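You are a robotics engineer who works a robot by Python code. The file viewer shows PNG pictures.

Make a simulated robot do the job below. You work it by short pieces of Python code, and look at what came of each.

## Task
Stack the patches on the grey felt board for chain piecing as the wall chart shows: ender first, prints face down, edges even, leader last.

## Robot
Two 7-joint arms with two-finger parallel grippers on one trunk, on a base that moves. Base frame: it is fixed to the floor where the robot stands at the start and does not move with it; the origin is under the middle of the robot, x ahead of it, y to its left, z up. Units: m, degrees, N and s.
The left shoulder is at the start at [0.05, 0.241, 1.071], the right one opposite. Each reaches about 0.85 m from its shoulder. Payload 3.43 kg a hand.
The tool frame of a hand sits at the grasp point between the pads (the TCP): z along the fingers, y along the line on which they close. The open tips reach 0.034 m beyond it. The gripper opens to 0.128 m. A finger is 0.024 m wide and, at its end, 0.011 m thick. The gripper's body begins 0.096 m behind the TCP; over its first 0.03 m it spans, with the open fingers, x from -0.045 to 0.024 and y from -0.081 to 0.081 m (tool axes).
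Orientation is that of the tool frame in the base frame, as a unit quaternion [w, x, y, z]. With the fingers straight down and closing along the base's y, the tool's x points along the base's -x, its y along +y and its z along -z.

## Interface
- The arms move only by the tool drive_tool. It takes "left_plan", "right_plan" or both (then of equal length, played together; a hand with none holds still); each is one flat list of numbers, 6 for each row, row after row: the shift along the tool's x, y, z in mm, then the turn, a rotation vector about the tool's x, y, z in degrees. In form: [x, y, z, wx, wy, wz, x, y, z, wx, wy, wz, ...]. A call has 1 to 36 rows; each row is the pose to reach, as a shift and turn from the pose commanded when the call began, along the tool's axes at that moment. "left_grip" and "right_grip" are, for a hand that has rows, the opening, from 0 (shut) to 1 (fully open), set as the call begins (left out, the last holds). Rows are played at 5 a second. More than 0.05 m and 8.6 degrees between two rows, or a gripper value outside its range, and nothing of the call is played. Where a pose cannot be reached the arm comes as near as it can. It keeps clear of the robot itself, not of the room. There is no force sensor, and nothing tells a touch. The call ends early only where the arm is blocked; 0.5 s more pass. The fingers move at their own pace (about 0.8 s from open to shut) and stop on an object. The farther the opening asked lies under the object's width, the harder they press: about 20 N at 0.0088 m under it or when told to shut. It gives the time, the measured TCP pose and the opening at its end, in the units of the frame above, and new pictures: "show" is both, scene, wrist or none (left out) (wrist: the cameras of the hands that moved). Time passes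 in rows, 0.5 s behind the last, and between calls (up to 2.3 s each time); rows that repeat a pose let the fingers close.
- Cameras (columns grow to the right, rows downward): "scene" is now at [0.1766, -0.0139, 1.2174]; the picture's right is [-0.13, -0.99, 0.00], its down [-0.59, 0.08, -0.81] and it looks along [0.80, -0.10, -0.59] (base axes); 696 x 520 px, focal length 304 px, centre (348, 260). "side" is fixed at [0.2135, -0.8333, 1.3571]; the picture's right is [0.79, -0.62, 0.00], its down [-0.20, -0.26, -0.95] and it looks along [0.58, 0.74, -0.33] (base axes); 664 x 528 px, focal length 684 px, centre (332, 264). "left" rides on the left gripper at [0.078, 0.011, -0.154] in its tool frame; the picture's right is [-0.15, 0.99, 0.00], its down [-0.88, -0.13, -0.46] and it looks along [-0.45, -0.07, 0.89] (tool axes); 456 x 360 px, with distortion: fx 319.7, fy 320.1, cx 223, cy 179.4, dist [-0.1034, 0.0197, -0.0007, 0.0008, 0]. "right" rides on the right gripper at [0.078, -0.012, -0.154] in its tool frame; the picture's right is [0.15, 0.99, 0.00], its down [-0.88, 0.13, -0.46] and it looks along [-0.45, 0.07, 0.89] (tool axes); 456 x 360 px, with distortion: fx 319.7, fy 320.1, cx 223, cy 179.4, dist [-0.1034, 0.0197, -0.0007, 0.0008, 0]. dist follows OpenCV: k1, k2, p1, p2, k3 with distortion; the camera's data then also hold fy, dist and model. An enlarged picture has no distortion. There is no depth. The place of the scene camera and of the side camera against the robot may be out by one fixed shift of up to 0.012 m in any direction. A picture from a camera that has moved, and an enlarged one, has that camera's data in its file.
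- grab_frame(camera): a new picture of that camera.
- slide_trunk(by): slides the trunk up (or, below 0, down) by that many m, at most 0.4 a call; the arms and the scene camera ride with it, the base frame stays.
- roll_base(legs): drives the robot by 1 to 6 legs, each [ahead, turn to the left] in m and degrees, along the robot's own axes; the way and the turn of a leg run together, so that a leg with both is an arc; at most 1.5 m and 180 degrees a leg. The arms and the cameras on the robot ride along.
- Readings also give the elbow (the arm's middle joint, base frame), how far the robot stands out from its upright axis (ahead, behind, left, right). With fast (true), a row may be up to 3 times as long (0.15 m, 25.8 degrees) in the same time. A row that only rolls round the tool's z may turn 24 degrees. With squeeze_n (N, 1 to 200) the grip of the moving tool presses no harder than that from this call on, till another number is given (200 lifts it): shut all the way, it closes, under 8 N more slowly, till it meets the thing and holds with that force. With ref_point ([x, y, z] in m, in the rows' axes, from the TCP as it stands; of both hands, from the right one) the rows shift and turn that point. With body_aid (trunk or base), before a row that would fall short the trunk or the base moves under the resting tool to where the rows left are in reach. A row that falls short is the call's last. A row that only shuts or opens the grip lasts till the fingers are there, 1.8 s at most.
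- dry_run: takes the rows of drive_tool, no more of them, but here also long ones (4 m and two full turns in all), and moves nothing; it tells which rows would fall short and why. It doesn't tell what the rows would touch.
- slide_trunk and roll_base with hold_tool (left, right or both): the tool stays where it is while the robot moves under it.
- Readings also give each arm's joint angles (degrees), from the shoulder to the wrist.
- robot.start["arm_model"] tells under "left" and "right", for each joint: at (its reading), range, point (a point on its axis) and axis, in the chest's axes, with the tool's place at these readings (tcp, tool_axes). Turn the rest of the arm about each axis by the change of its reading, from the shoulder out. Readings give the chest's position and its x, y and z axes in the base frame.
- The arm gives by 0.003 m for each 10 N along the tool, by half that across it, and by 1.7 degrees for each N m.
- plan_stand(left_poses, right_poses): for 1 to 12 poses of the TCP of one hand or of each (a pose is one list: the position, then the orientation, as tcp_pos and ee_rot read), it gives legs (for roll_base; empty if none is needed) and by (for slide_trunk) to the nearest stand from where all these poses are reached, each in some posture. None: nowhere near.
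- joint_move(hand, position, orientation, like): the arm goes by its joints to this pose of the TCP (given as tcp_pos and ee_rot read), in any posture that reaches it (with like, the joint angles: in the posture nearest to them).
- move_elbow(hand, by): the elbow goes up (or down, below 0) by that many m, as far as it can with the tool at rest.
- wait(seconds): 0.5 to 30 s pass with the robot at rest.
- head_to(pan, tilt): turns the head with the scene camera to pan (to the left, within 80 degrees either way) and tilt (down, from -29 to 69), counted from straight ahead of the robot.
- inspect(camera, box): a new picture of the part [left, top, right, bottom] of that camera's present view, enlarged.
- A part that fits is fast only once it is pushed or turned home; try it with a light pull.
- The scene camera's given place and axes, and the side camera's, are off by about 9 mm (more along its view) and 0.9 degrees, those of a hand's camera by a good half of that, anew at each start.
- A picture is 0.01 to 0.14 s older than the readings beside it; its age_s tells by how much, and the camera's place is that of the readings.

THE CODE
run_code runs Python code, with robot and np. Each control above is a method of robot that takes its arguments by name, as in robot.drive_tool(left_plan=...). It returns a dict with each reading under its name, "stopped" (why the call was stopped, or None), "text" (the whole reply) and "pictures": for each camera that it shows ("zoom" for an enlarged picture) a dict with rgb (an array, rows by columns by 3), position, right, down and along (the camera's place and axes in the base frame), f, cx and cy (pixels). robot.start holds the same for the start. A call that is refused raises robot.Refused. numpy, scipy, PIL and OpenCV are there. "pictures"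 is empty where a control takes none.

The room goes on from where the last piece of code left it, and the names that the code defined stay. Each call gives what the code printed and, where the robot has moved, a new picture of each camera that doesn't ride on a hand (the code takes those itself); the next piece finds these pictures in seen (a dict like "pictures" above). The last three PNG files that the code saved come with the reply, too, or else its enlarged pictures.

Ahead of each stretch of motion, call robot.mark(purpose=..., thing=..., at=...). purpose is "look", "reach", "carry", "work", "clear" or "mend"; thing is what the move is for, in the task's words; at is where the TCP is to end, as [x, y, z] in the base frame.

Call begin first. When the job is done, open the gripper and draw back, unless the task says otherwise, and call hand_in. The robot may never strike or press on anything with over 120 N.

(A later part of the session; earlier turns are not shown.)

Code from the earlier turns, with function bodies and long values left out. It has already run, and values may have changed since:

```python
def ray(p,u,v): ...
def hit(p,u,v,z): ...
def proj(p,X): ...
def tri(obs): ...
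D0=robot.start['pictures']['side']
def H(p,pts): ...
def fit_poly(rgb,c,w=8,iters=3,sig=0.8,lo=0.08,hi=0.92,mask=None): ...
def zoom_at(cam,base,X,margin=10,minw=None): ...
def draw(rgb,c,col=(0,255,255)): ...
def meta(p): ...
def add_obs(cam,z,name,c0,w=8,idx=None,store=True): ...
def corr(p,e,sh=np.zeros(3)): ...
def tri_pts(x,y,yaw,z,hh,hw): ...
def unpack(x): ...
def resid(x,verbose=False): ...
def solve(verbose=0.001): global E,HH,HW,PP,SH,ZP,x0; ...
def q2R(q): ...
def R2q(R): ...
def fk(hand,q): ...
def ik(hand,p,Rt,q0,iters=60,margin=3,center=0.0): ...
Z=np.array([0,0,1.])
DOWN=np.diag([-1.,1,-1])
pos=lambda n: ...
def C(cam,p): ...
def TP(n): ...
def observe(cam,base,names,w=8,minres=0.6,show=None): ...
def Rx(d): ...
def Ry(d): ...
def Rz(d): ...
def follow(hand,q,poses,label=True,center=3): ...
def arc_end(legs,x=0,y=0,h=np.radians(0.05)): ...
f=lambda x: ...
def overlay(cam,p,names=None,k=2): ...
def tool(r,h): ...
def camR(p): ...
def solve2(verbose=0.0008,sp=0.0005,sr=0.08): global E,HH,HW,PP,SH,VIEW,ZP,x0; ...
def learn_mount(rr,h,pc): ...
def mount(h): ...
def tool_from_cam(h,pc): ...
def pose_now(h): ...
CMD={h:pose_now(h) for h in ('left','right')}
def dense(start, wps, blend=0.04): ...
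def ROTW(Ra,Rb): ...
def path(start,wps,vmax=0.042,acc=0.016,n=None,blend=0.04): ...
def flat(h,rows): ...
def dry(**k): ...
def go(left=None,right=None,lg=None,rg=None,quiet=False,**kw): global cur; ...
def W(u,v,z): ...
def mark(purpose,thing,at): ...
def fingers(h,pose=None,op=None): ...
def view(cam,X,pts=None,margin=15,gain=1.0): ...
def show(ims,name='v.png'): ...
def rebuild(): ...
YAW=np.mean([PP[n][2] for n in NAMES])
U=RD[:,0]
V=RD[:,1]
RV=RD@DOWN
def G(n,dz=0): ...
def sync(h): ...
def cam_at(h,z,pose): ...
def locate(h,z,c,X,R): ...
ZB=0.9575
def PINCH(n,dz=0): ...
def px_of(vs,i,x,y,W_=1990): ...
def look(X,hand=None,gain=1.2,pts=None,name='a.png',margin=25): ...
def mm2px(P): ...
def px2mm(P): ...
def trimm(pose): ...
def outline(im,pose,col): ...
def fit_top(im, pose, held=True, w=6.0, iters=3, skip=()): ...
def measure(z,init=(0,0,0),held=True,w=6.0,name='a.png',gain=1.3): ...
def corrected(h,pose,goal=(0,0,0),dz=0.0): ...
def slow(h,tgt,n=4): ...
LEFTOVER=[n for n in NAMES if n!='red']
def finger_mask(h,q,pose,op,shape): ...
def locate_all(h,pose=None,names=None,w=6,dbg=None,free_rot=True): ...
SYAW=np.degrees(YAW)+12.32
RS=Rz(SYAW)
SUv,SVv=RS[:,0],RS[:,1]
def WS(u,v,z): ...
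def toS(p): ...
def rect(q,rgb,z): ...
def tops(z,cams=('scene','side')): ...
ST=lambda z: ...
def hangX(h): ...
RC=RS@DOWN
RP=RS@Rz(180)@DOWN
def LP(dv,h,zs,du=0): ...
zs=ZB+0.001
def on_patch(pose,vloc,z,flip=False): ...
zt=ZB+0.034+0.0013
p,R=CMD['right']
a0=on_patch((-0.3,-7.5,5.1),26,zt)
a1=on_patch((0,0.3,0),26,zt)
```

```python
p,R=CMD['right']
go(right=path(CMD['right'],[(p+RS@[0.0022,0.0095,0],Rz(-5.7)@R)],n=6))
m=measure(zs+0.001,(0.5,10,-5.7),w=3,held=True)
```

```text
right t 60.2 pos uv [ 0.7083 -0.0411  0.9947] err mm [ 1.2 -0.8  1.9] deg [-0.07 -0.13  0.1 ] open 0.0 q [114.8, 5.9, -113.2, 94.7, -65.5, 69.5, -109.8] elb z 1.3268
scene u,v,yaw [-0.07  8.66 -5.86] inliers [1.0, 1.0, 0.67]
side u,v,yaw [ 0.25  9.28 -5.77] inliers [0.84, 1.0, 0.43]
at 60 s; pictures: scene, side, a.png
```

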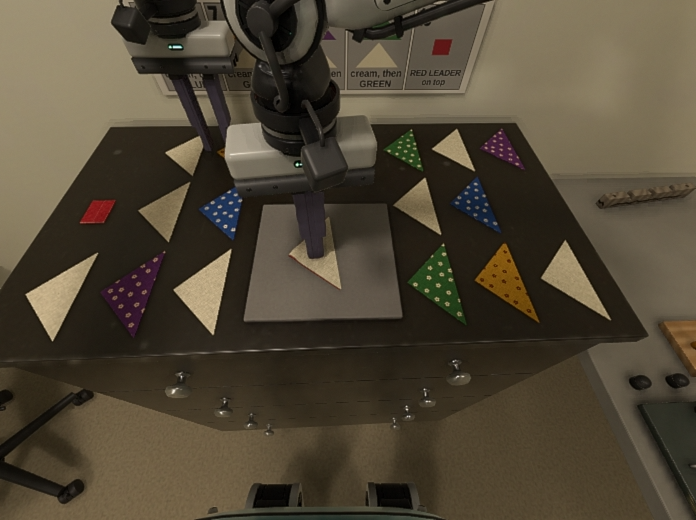

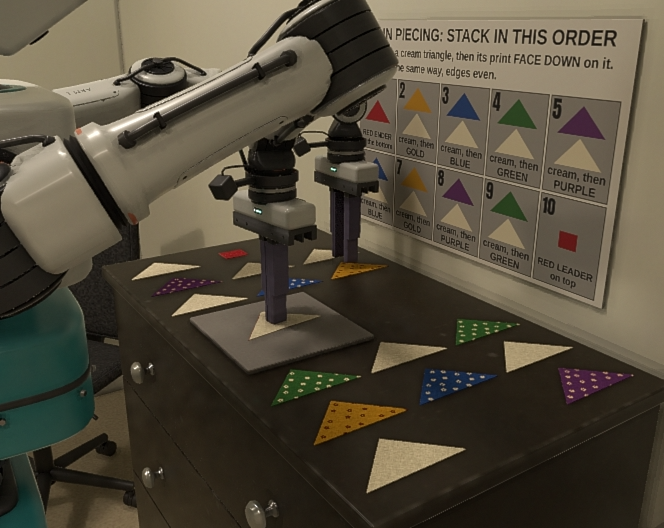

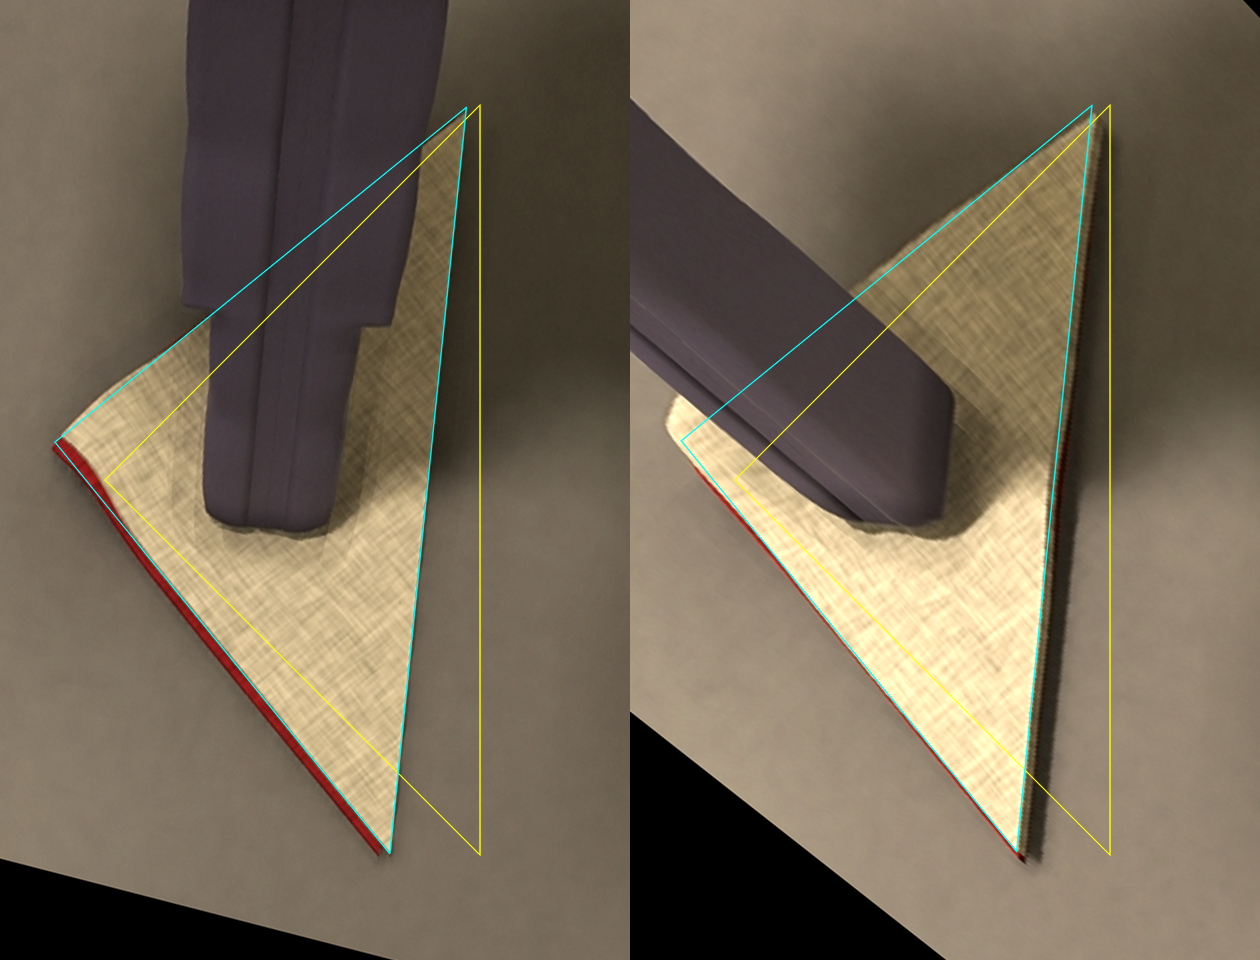

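```python
offL=locate_all('left')
LEFTOVER.remove('cR2')
p,R=CMD['right']
rr=[(p+Z*0.004,R),(p+Z*0.014,R)]; rr2=path(rr[-1],[(p+Z*0.06,R,0.04),(PINCH('cR3',0.06),RV,0.05),(PINCH('cR3',0.010),RV)])
d=dry(right=rr+rr2)
```

```text
left true-cmd mm [ 2.12 -0.33 -0.21] deg [-0.07  0.02  0.19] n 111 med px 0.10
every row is in reach
at 60 s; pictures: scene, side
```

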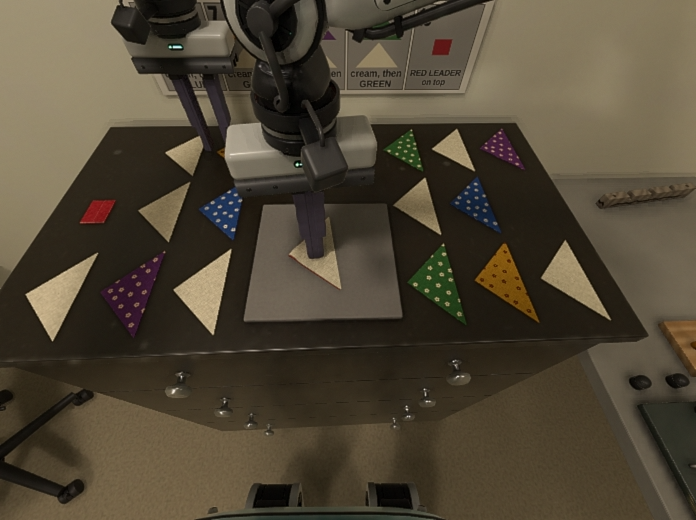

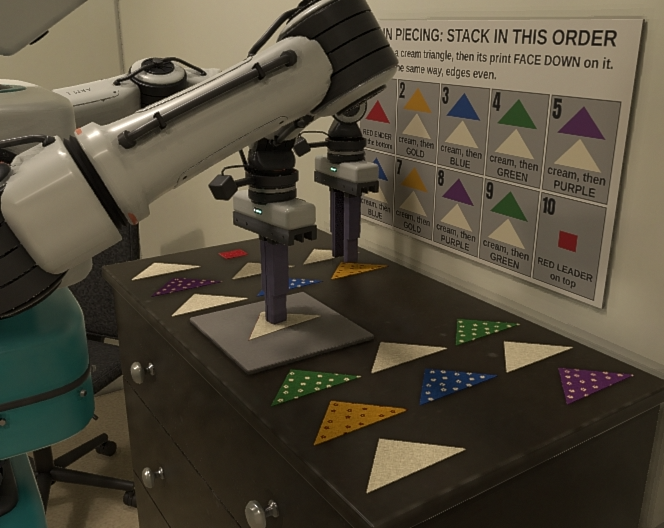

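```python
pc=PINCH('goldL')+V*0.0005-offL; pz=pc-Z*0.0012
mark('reach','gold print (pair 2)',pc)
go(left=[(pc+Z*0.004,RV),(pz,RV)],right=rr)
go(left=[(pz,RV)],right=rr2,lg=0.0,rg=0.026,squeeze_n=200)
Xt=np.array([pc-Z*0.034+o for o in (Z*0.02,V*0.02,-V*0.045,U*0.06,-U*0.06)])
vs=look(Xt,'left',margin=5,gain=1.4,name='b.png')
m=measure(zs+0.001,(0.1,9,-5.8),w=3,held=False)
```

```text
left t 61.0 pos uv [0.9403 0.1303 0.9854] err mm [ 1.6 -0.2  2.8] deg [-0.1  -0.18  0.22] open 0.0257 q [100.6, 15.0, -115.8, 42.8, 114.0, -82.4, 26.4] elb z 1.251
right t 61.0 pos uv [ 0.708  -0.0405  1.0071] err mm [ 0.9 -0.1  0.3] deg [ 0.08 -0.11  0.22] open 0.0 q [115.7, 6.2, -112.0, 94.6, -64.6, 70.9, -110.1] elb z 1.3325
left t 63.9 pos uv [0.9395 0.1296 0.9848] err mm [ 0.7 -0.9  2.3] deg [-0.19 -0.26  0.16] open 0.0015 q [100.5, 15.2, -115.8, 43.2, 114.0, -82.0, 26.5] elb z 1.2531
right t 63.9 pos uv [ 0.9416 -0.2609  0.9966] err mm [ 0.9 -0.9  3. ] deg [ 0.06  0.07 -0.26] open 0.0262 q [97.8, 7.9, -113.4, 28.2, -66.6, 86.6, -164.1] elb z 1.2402
scene u,v,yaw [-0.19  8.74 -5.96] inliers [1.0, 0.91, 0.7]
side u,v,yaw [-0.22  9.24 -5.79] inliers [1.0, 0.97, 0.72]
at 64 s; pictures: scene, side, b.png, a.png
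```

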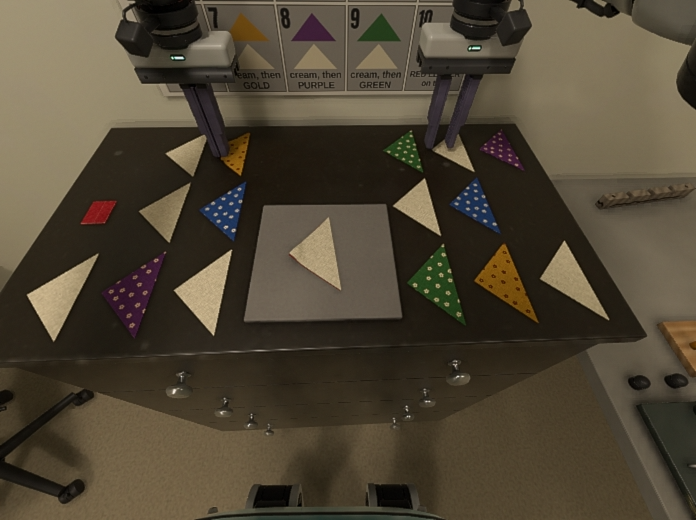

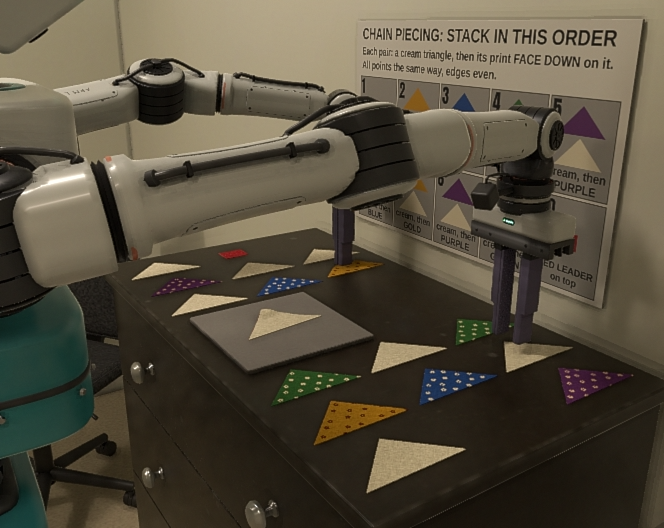

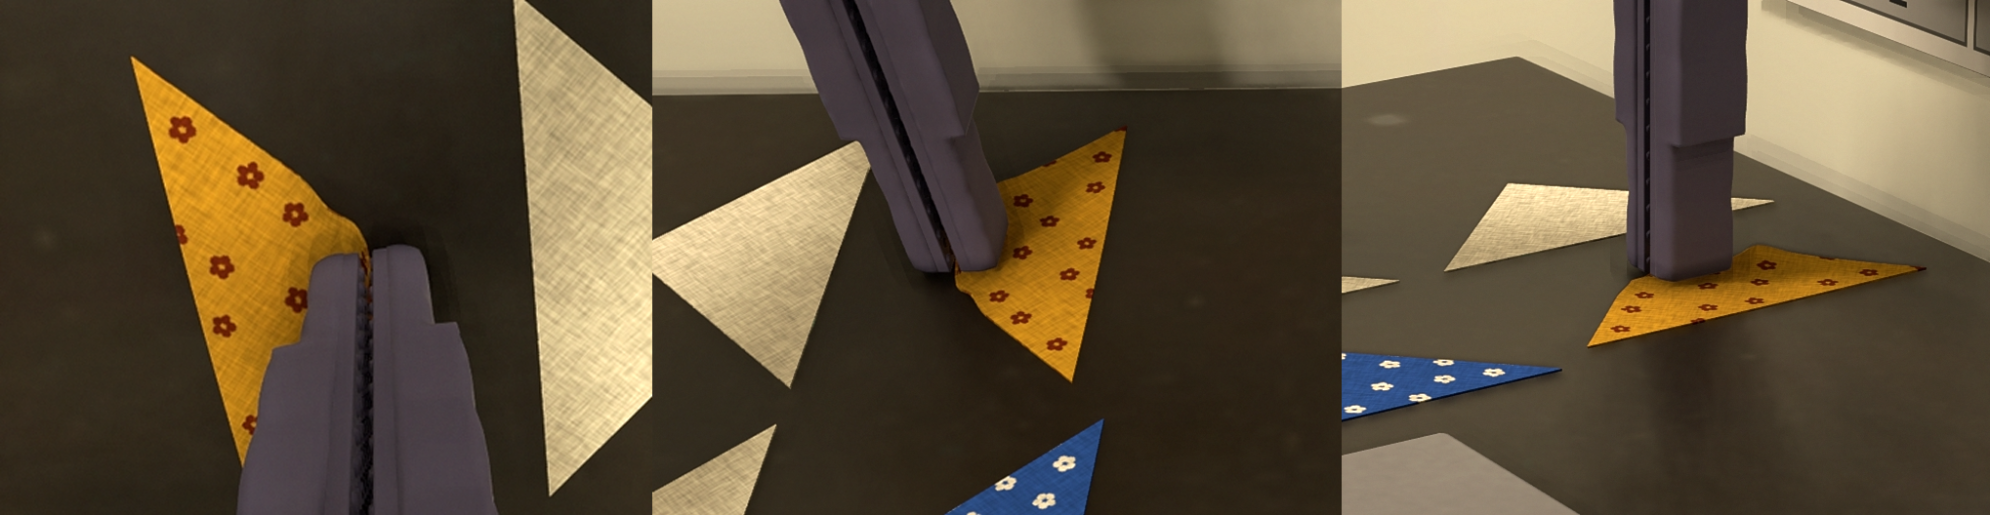

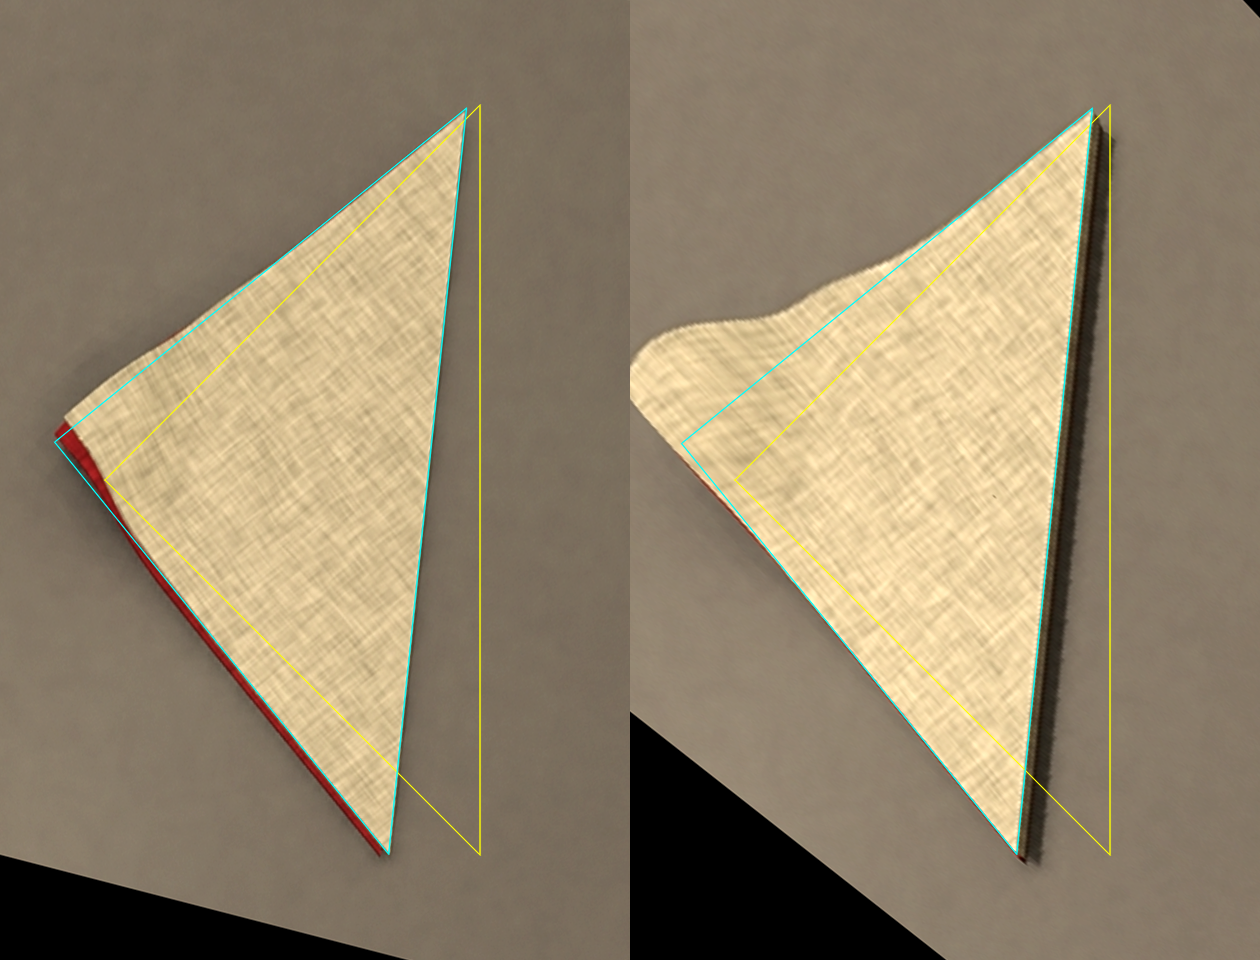

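```python
SO=WS(-0.0001,0.0094,0); SYAW+=-5.88; RS=Rz(SYAW); SUv,SVv=RS[:,0],RS[:,1]; RC=RS@DOWN; RP=RS@Rz(180)@DOWN
LEFTOVER.remove('goldL')
PEEL=[(0,4),(-2,12),(-7,22),(-15,31),(-25,38),(-36,43),(-46,47),(-53,55),(-56,68)]
def peel(h):
    p,R=CMD[h]; return [(p+V*dv/1000+Z*(hh+2)/1000,R) for dv,hh in PEEL]
zs=ZB+0.002
rows=peel('left'); e=rows[-1]; dy=SYAW-np.degrees(YAW)-180
end=LP(-12,68,zs); mid1=e[0]-U*0.07+Z*0.012; mid2=(mid1+end)/2+Z*0.004
rows+=path(e,[(mid1,Rz(-14)@RV,0.04),(mid2,Rz((dy-14)/2)@RV,0.04),(end,RP)],vmax=0.046,acc=0.02)
print(len(rows)); d=dry(left=rows)
if 'every row' in d['text']:
    mark('carry','gold print (pair 2)',LP(36,10,zs))
    go(left=rows)
    vs=look(hangX('left'),'left',margin=10,name='a.png')
```

```text
33
every row is in reach
left t 70.7 pos uv [ 0.7123 -0.0806  1.0597] err mm [ 0.5 -2.  -1.8] deg [0.19 0.07 0.18] open 0.0015 q [107.6, 9.7, -94.3, 91.3, 107.4, -88.6, -90.3] elb z 1.2986
at 71 s; pictures: scene, side, a.png
```

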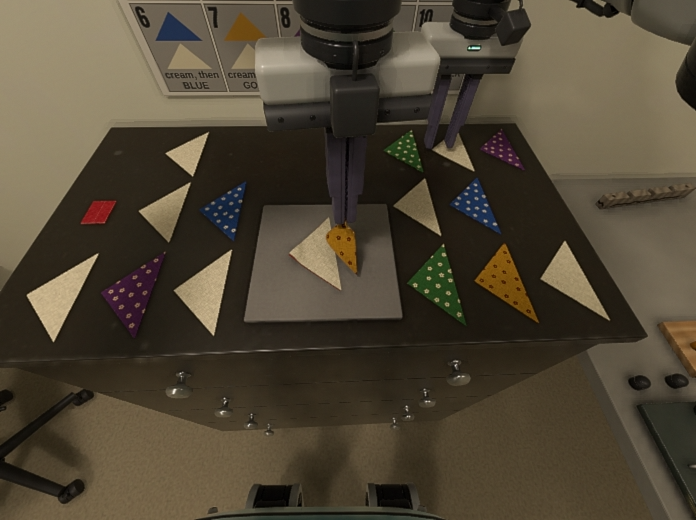

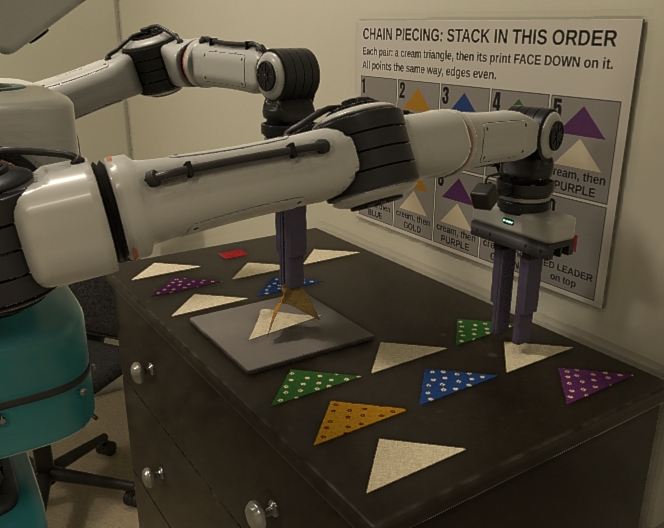

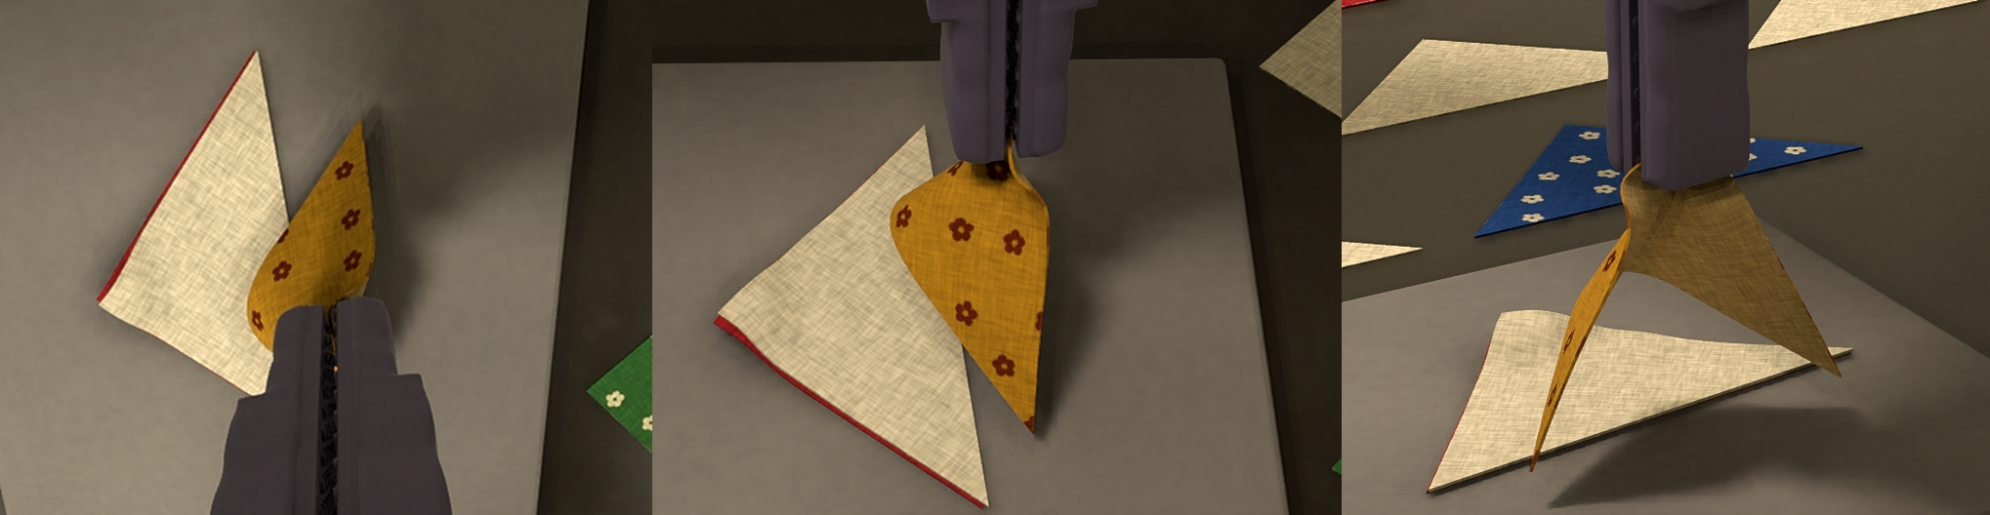

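```python
cS,cD=C('scene',vs[1][0]),C('side',vs[2][0]); cH=cam_at('left',vs[0][0],CMD['left'])
tip=CMD['left'][0]-Z*0.034
for nm,o in (('near',[(cS,px_of(vs,1,1034,436)),(cD,px_of(vs,2,1532,472))]),('far',[(cH,px_of(vs,0,361,119)),(cD,px_of(vs,2,1841,377))]),('prow',[(cS,px_of(vs,1,891,222)),(cD,px_of(vs,2,1624,270))])):
    X,e=tri(o); print(nm,((X-tip)@RS*1000).round(1),np.round(e,4))
def LT(dv,h,zs,tilt=0,R=None,du=0,yaw=0):
    # fingertip at (du,dv,h); tilt>0 leans the hand toward the point side
    R=RS@Rz(yaw)@Rx(-tilt)@RS.T@R
    return WS(du/1000,dv/1000,zs+h/1000)-R[:,2]*0.034,R
print(LT(0,0,zs,40,RP)[1][:,2]@RS)
rows=path(CMD['left'],[LT(-22,62,zs,40,RP)])+[LT(dv,h,zs,t,RP) for dv,h,t in ((-16,52,42),(-8,43,42),(2,35,40),(12,29,36),(20,23,30),(26,18,23),(29,15,16))]
dry(left=rows)
```

```text
near [-45.2  -2.7 -64.5] [0.0013 0.0013]
far [ 40.4 -11.7 -61.7] [0.0011 0.0011]
prow [  3.1  25.8 -36.5] [0.0004 0.0004]
[ 3.80598773e-18 -6.42787610e-01 -7.66044443e-01]
every row is in reach
at 73 s; pictures: scene, side
```

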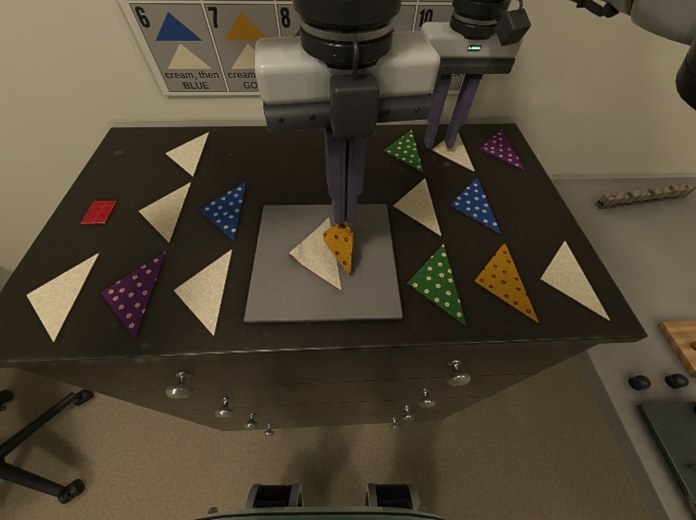

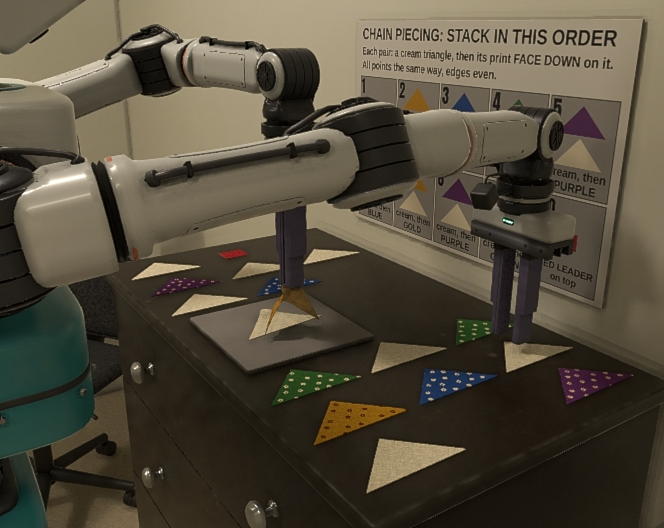

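```python
go(left=path(CMD['left'],[LT(-12,72,zs,50,RP)],vmax=0.04,acc=0.02))
def hangT(h):
    p,R=CMD[h]; t=p+R[:,2]*0.034; return np.array([t+o for o in (Z*0.015,-Z*0.07,SUv*0.065-Z*0.05,-SUv*0.065-Z*0.05,-SVv*0.04-Z*0.04,SVv*0.03-Z*0.04)])
vs=look(hangT('left'),'left',margin=10,name='a.png')
```

```text
left t 75.6 pos uv [ 0.712  -0.0548  1.0517] err mm [ 3.1 -2.1 -1.7] deg [ 0.08 -0.05  0.36] open 0.0015 q [84.5, 49.4, -84.4, 121.2, 97.9, -43.9, -103.5] elb z 1.1899
at 76 s; pictures: scene, side, a.png
```

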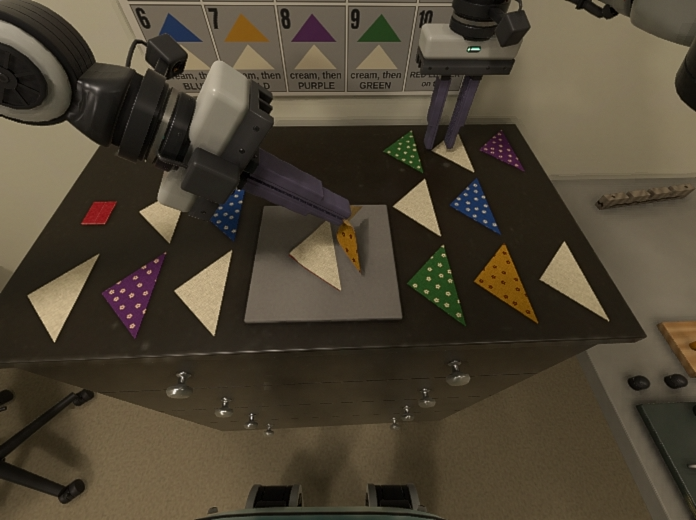

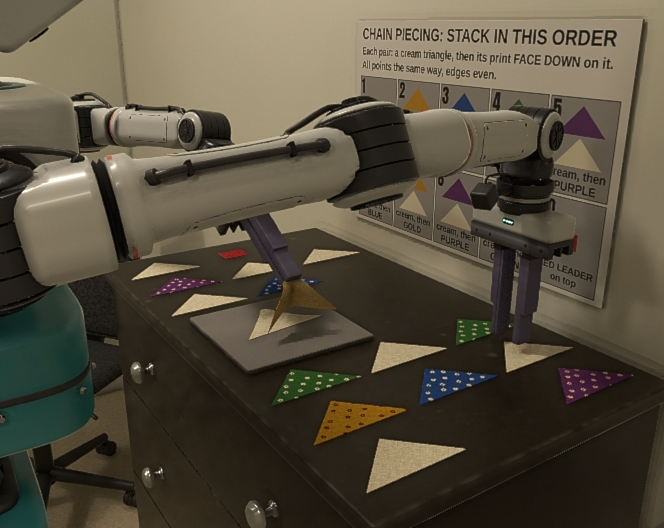

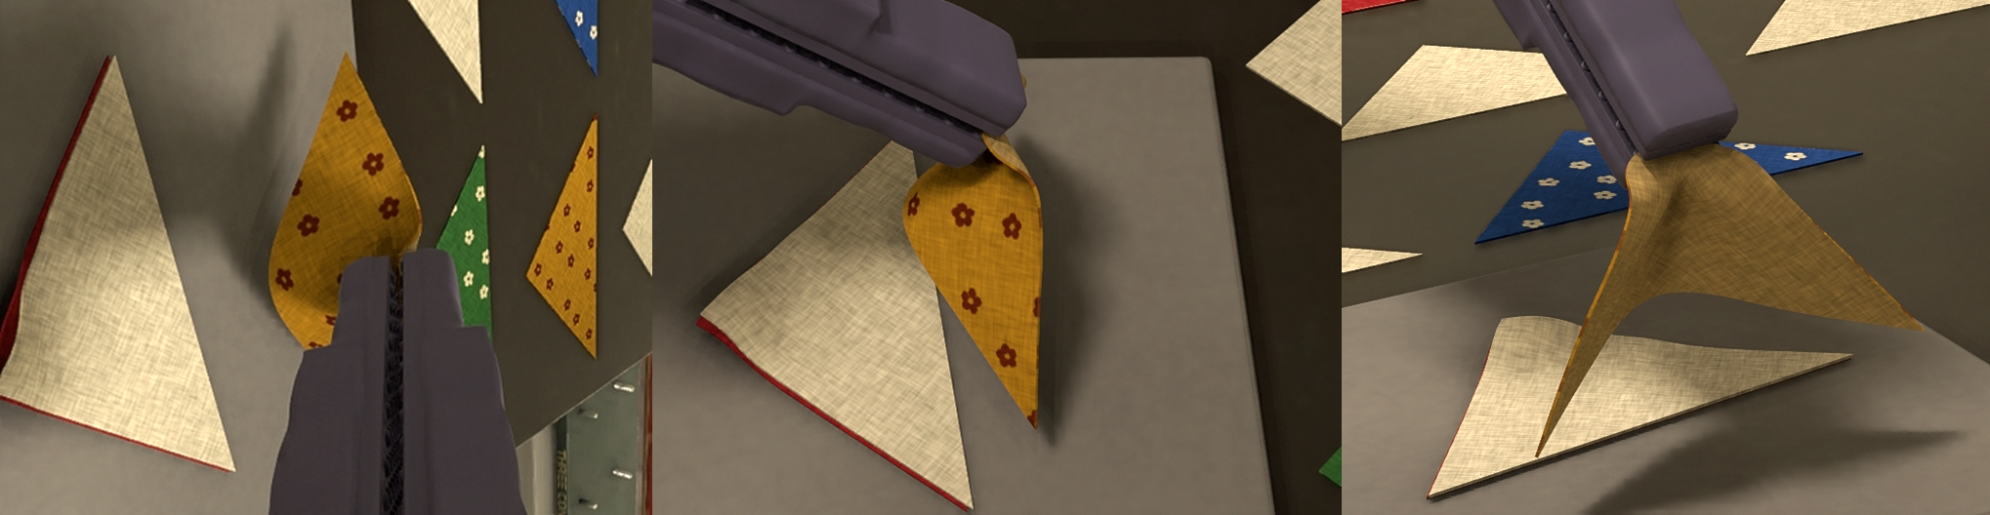

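```python
rows=[LT(dv,h,zs,t,RP) for dv,h,t in ((-17,71,50),(-25,68,49),(-28,62,48),(-23,55,47),(-15,48,46),(-6,41,45),(4,35,44),(13,29,43),(22,24,42),(29,20,41),(34,17,40))]
go(left=rows)
vs=look(ST(zs+0.003),'left',gain=1.2,margin=20,name='b.png')
m=measure(zs+0.001,(0,-8,0),w=6)
```

```text
left t 79.6 pos uv [ 0.7052 -0.0128  1.0032] err mm [ 1.  -1.7  0.7] deg [0.08 0.06 0.15] open 0.0015 q [84.8, 52.0, -89.0, 121.9, 95.0, -50.0, -104.6] elb z 1.1897
scene u,v,yaw [ 4.11 -5.22 -1.41] inliers [0.85, 0.34, 1.0]
side u,v,yaw [-5.71 -5.72 -0.14] inliers [0.7, 1.0, 0.11]
at 80 s; pictures: scene, side, b.png, a.png
```

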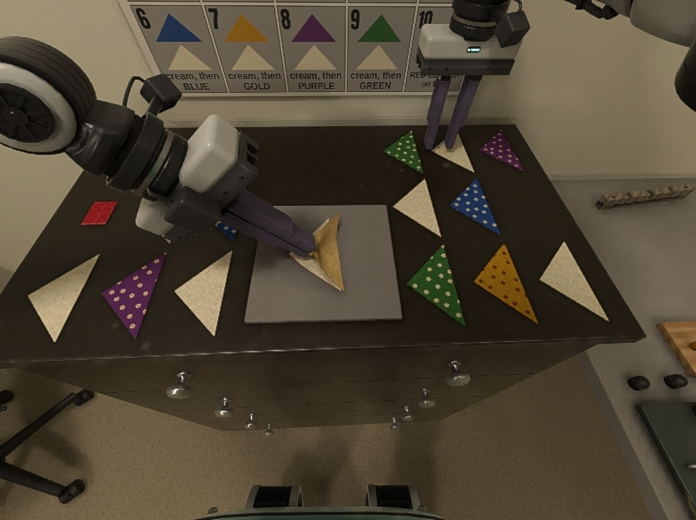

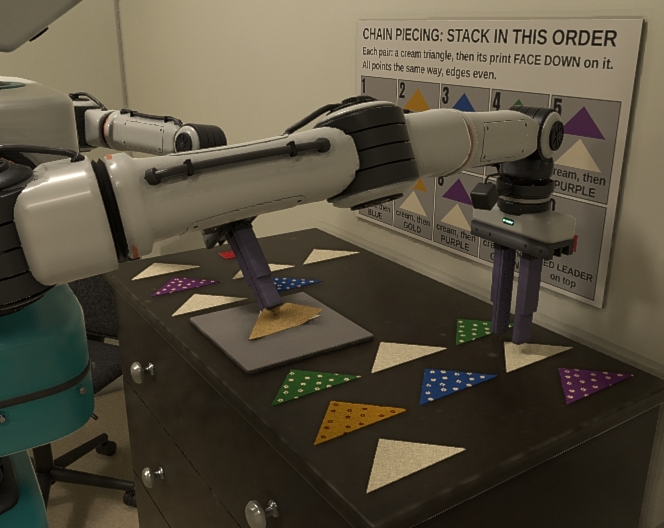

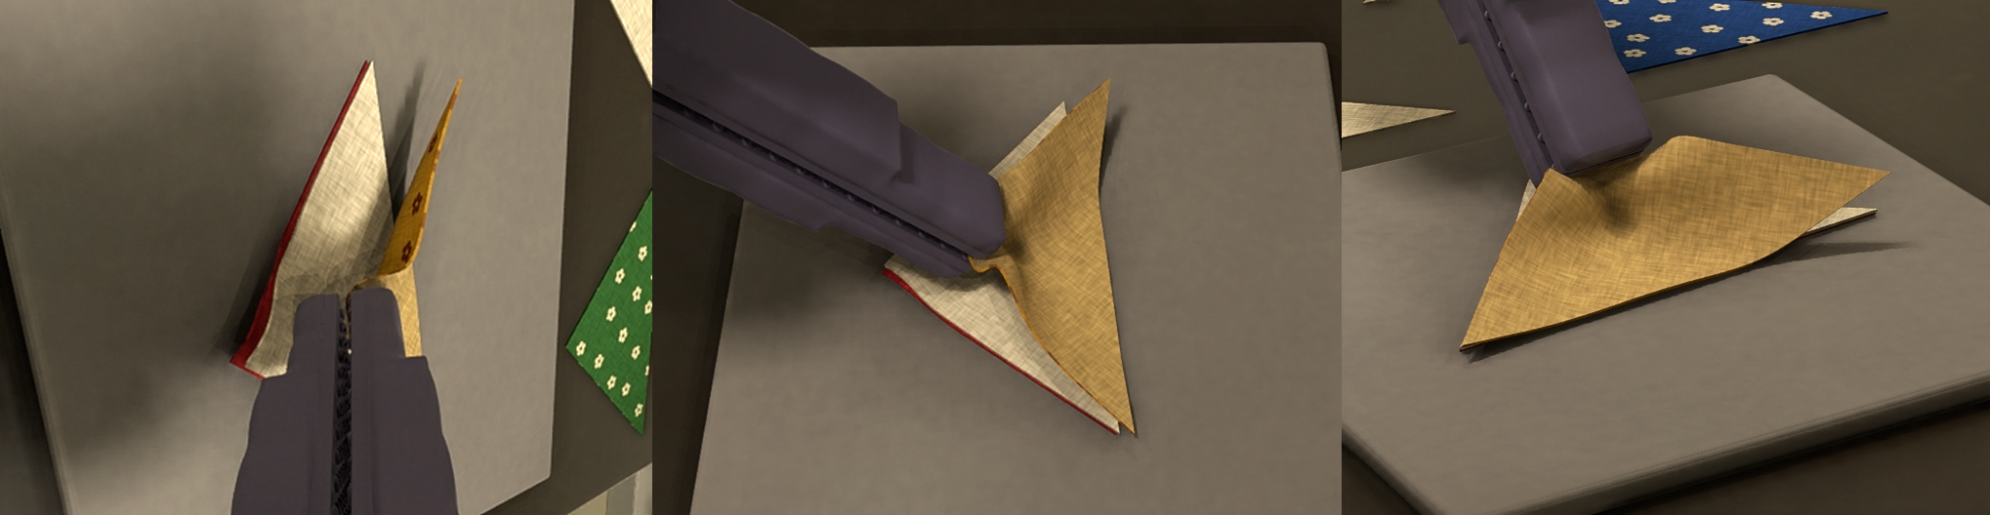

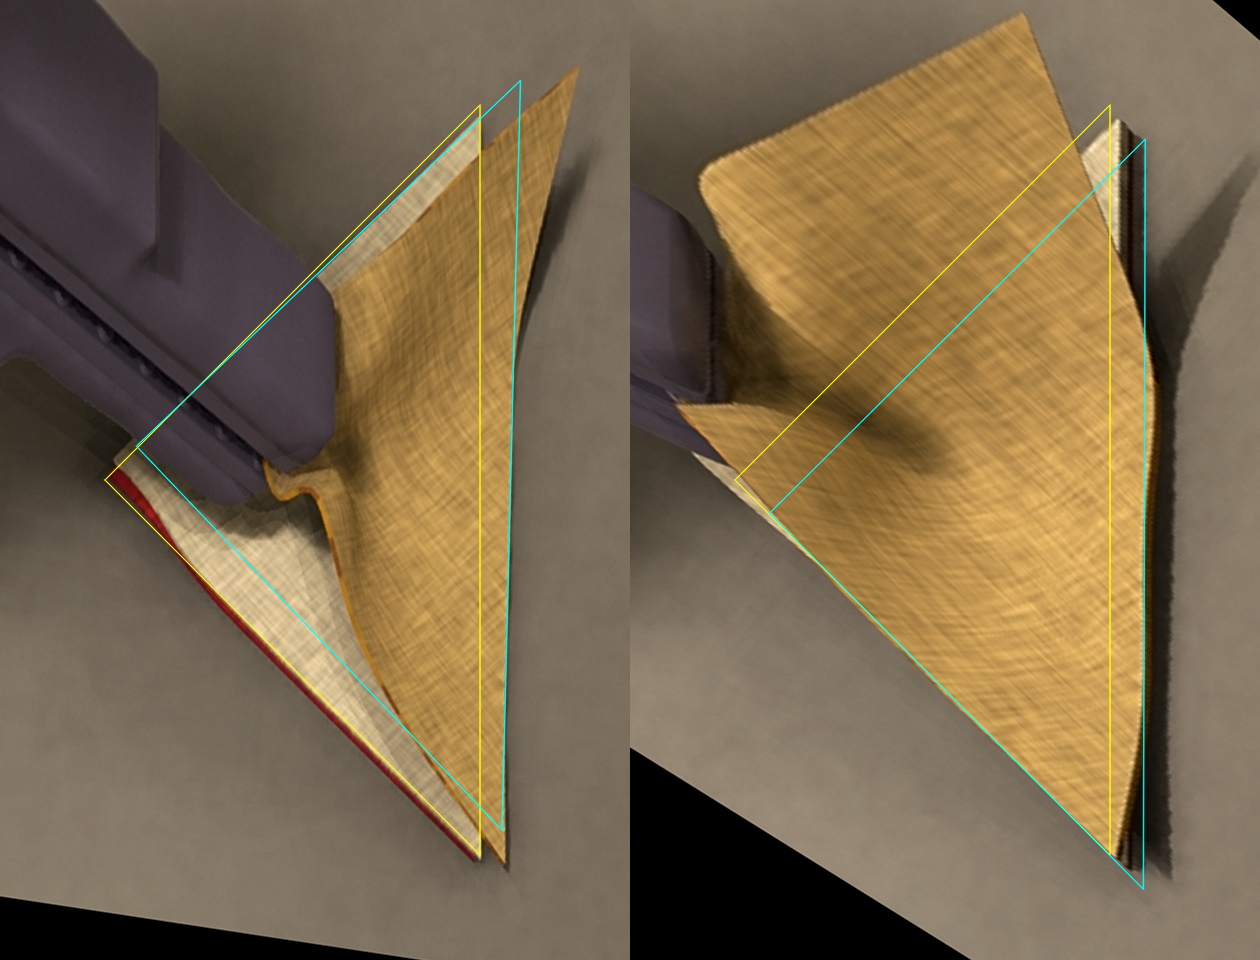

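```python
def t3(ps,pd,z):
    # pixel in the scene half and in the side half of the top view -> point in the stack frame (mm, height over z)
    sc=C('scene',robot.grab_frame(camera='scene')['pictures']['scene'])['position']; sd=C('side',D0)['position']
    A=np.zeros((3,3)); b=np.zeros(3); L=[]
    for o,px in ((sc,ps),(sd,(pd[0]-630,pd[1]))):
        m_=px2mm(np.array(px,float))[0]; X=WS(m_[0]/1000,m_[1]/1000,z); d=(X-o)/np.linalg.norm(X-o); M=np.eye(3)-np.outer(d,d); A+=M; b+=M@o; L.append((M,o))
    X=np.linalg.solve(A,b); r_=(toS(X)-[0,0,z])*1000
    return r_.round(1),round(1000*np.linalg.norm(L[0][0]@(X-L[0][1])),1)
print(t3((507,872),(1113,857),zs+0.001),t3((579,68),(1023,13),zs+0.001))
```

```text
(array([-66. ,  -4.6,   2.1]), np.float64(0.5)) (array([ 53.9, -14.6,  15.9]), np.float64(0.1))
at 80 s; pictures: none, as the robot has not moved
```

```python
go(left=path(CMD['left'],[LT(41,15,zs,36,RP,du=4.5,yaw=3)],n=5))
vs=look(ST(zs+0.003),'left',gain=1.2,margin=20,name='b.png')
m=measure(zs+0.001,(0,-1,0),w=4)
```

```text
left t 81.1 pos uv [ 0.7099 -0.0063  1.0003] err mm [ 2.8 -0.6 -1.7] deg [-0.06 -0.36 -0.11] open 0.0015 q [87.0, 50.6, -89.8, 122.1, 91.9, -53.4, -98.6] elb z 1.1976
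scene u,v,yaw [-0.95 -0.18  0.05] inliers [0.86, 0.6, 0.5]
side u,v,yaw [ 0.93 -1.53 -0.12] inliers [0.73, 0.45, 0.0]
at 81 s; pictures: scene, side, b.png, a.png
```

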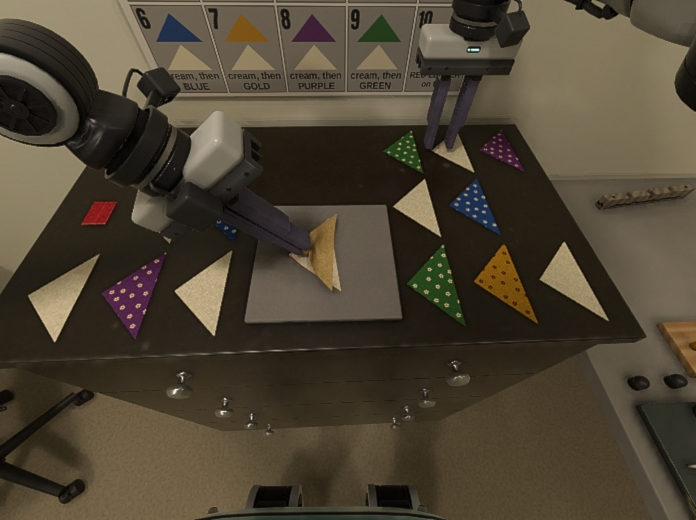

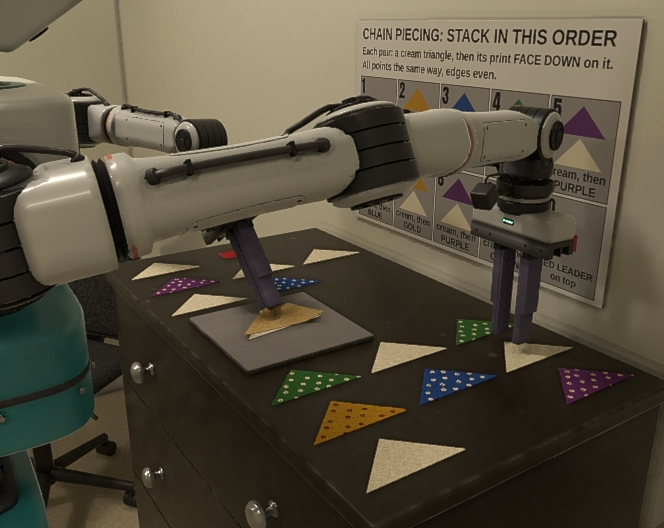

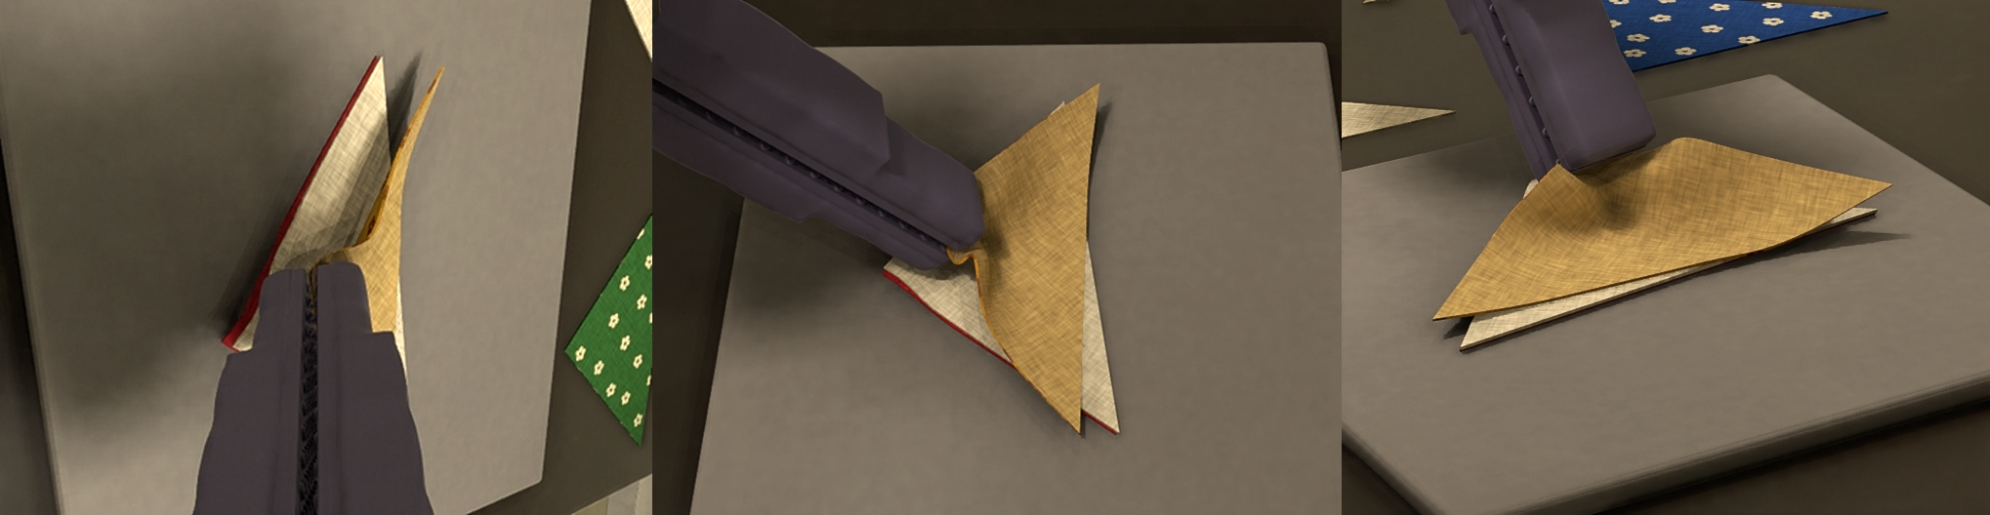

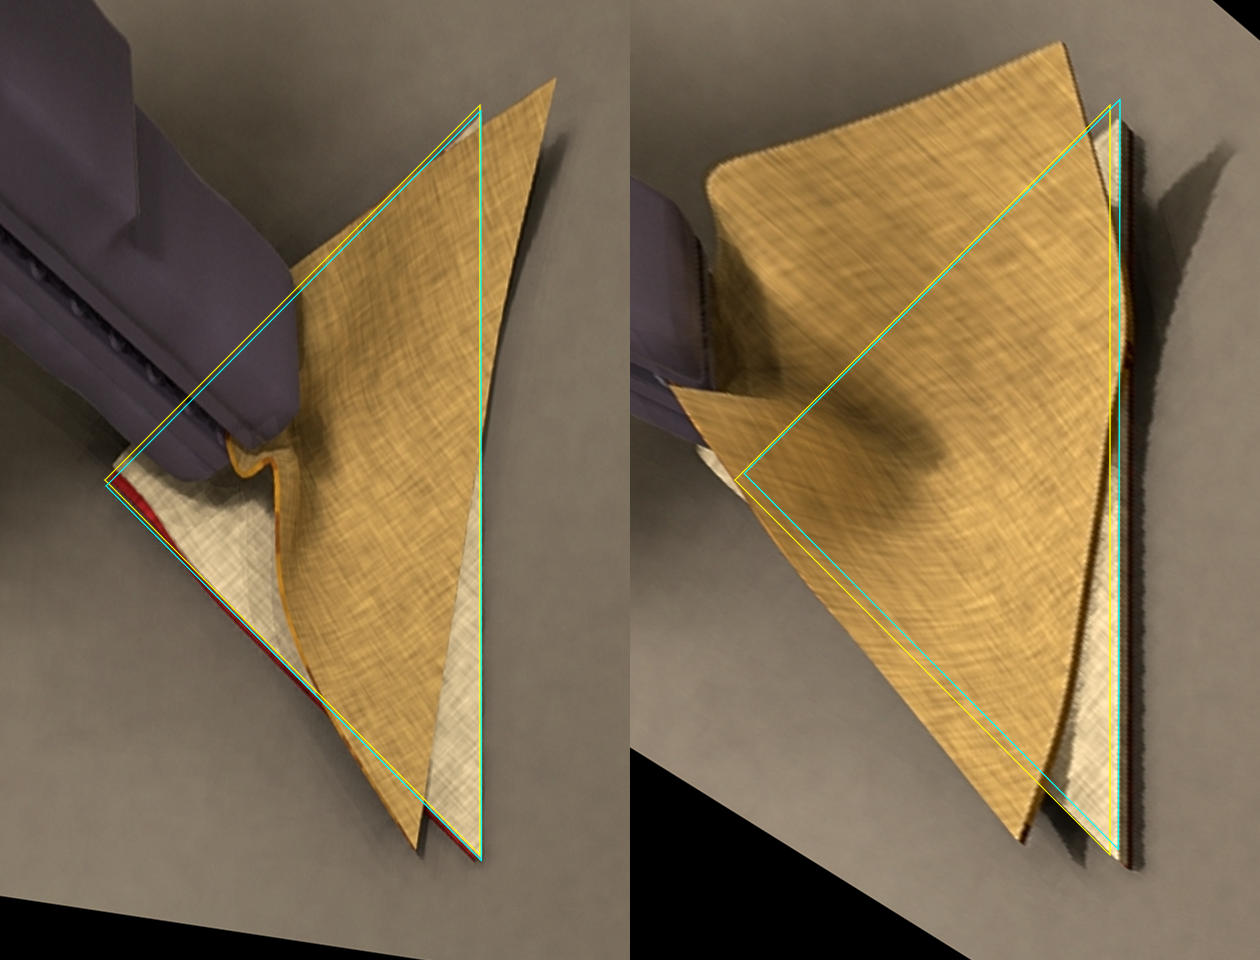

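```python
print(t3((417,850),(1020,842),zs+0.001),t3((556,78),(1062,42),zs+0.001))
go(left=path(CMD['left'],[LT(41.5,15,zs,36,RP,du=-3,yaw=5)],n=5))
def tv(z,name='a.png',gain=1.3):
    T=tops(z); show([outline(np.clip(T[c][1]*gain,0,255).astype(np.uint8),(0,0,0),(255,255,0)) for c in T],name)
tv(zs+0.001)
```

```text
(array([-63.1,  10.5,   2.4]), np.float64(0.0)) (array([ 57. , -11.5,  10.8]), np.float64(0.0))
left t 82.5 pos uv [ 0.7004 -0.0087  0.9999] err mm [ 1.5 -2.6 -2.1] deg [-0.15 -0.03  0.15] open 0.0015 q [88.1, 51.1, -91.5, 124.7, 89.2, -52.2, -93.0] elb z 1.2027
at 83 s; pictures: scene, side, a.png
```

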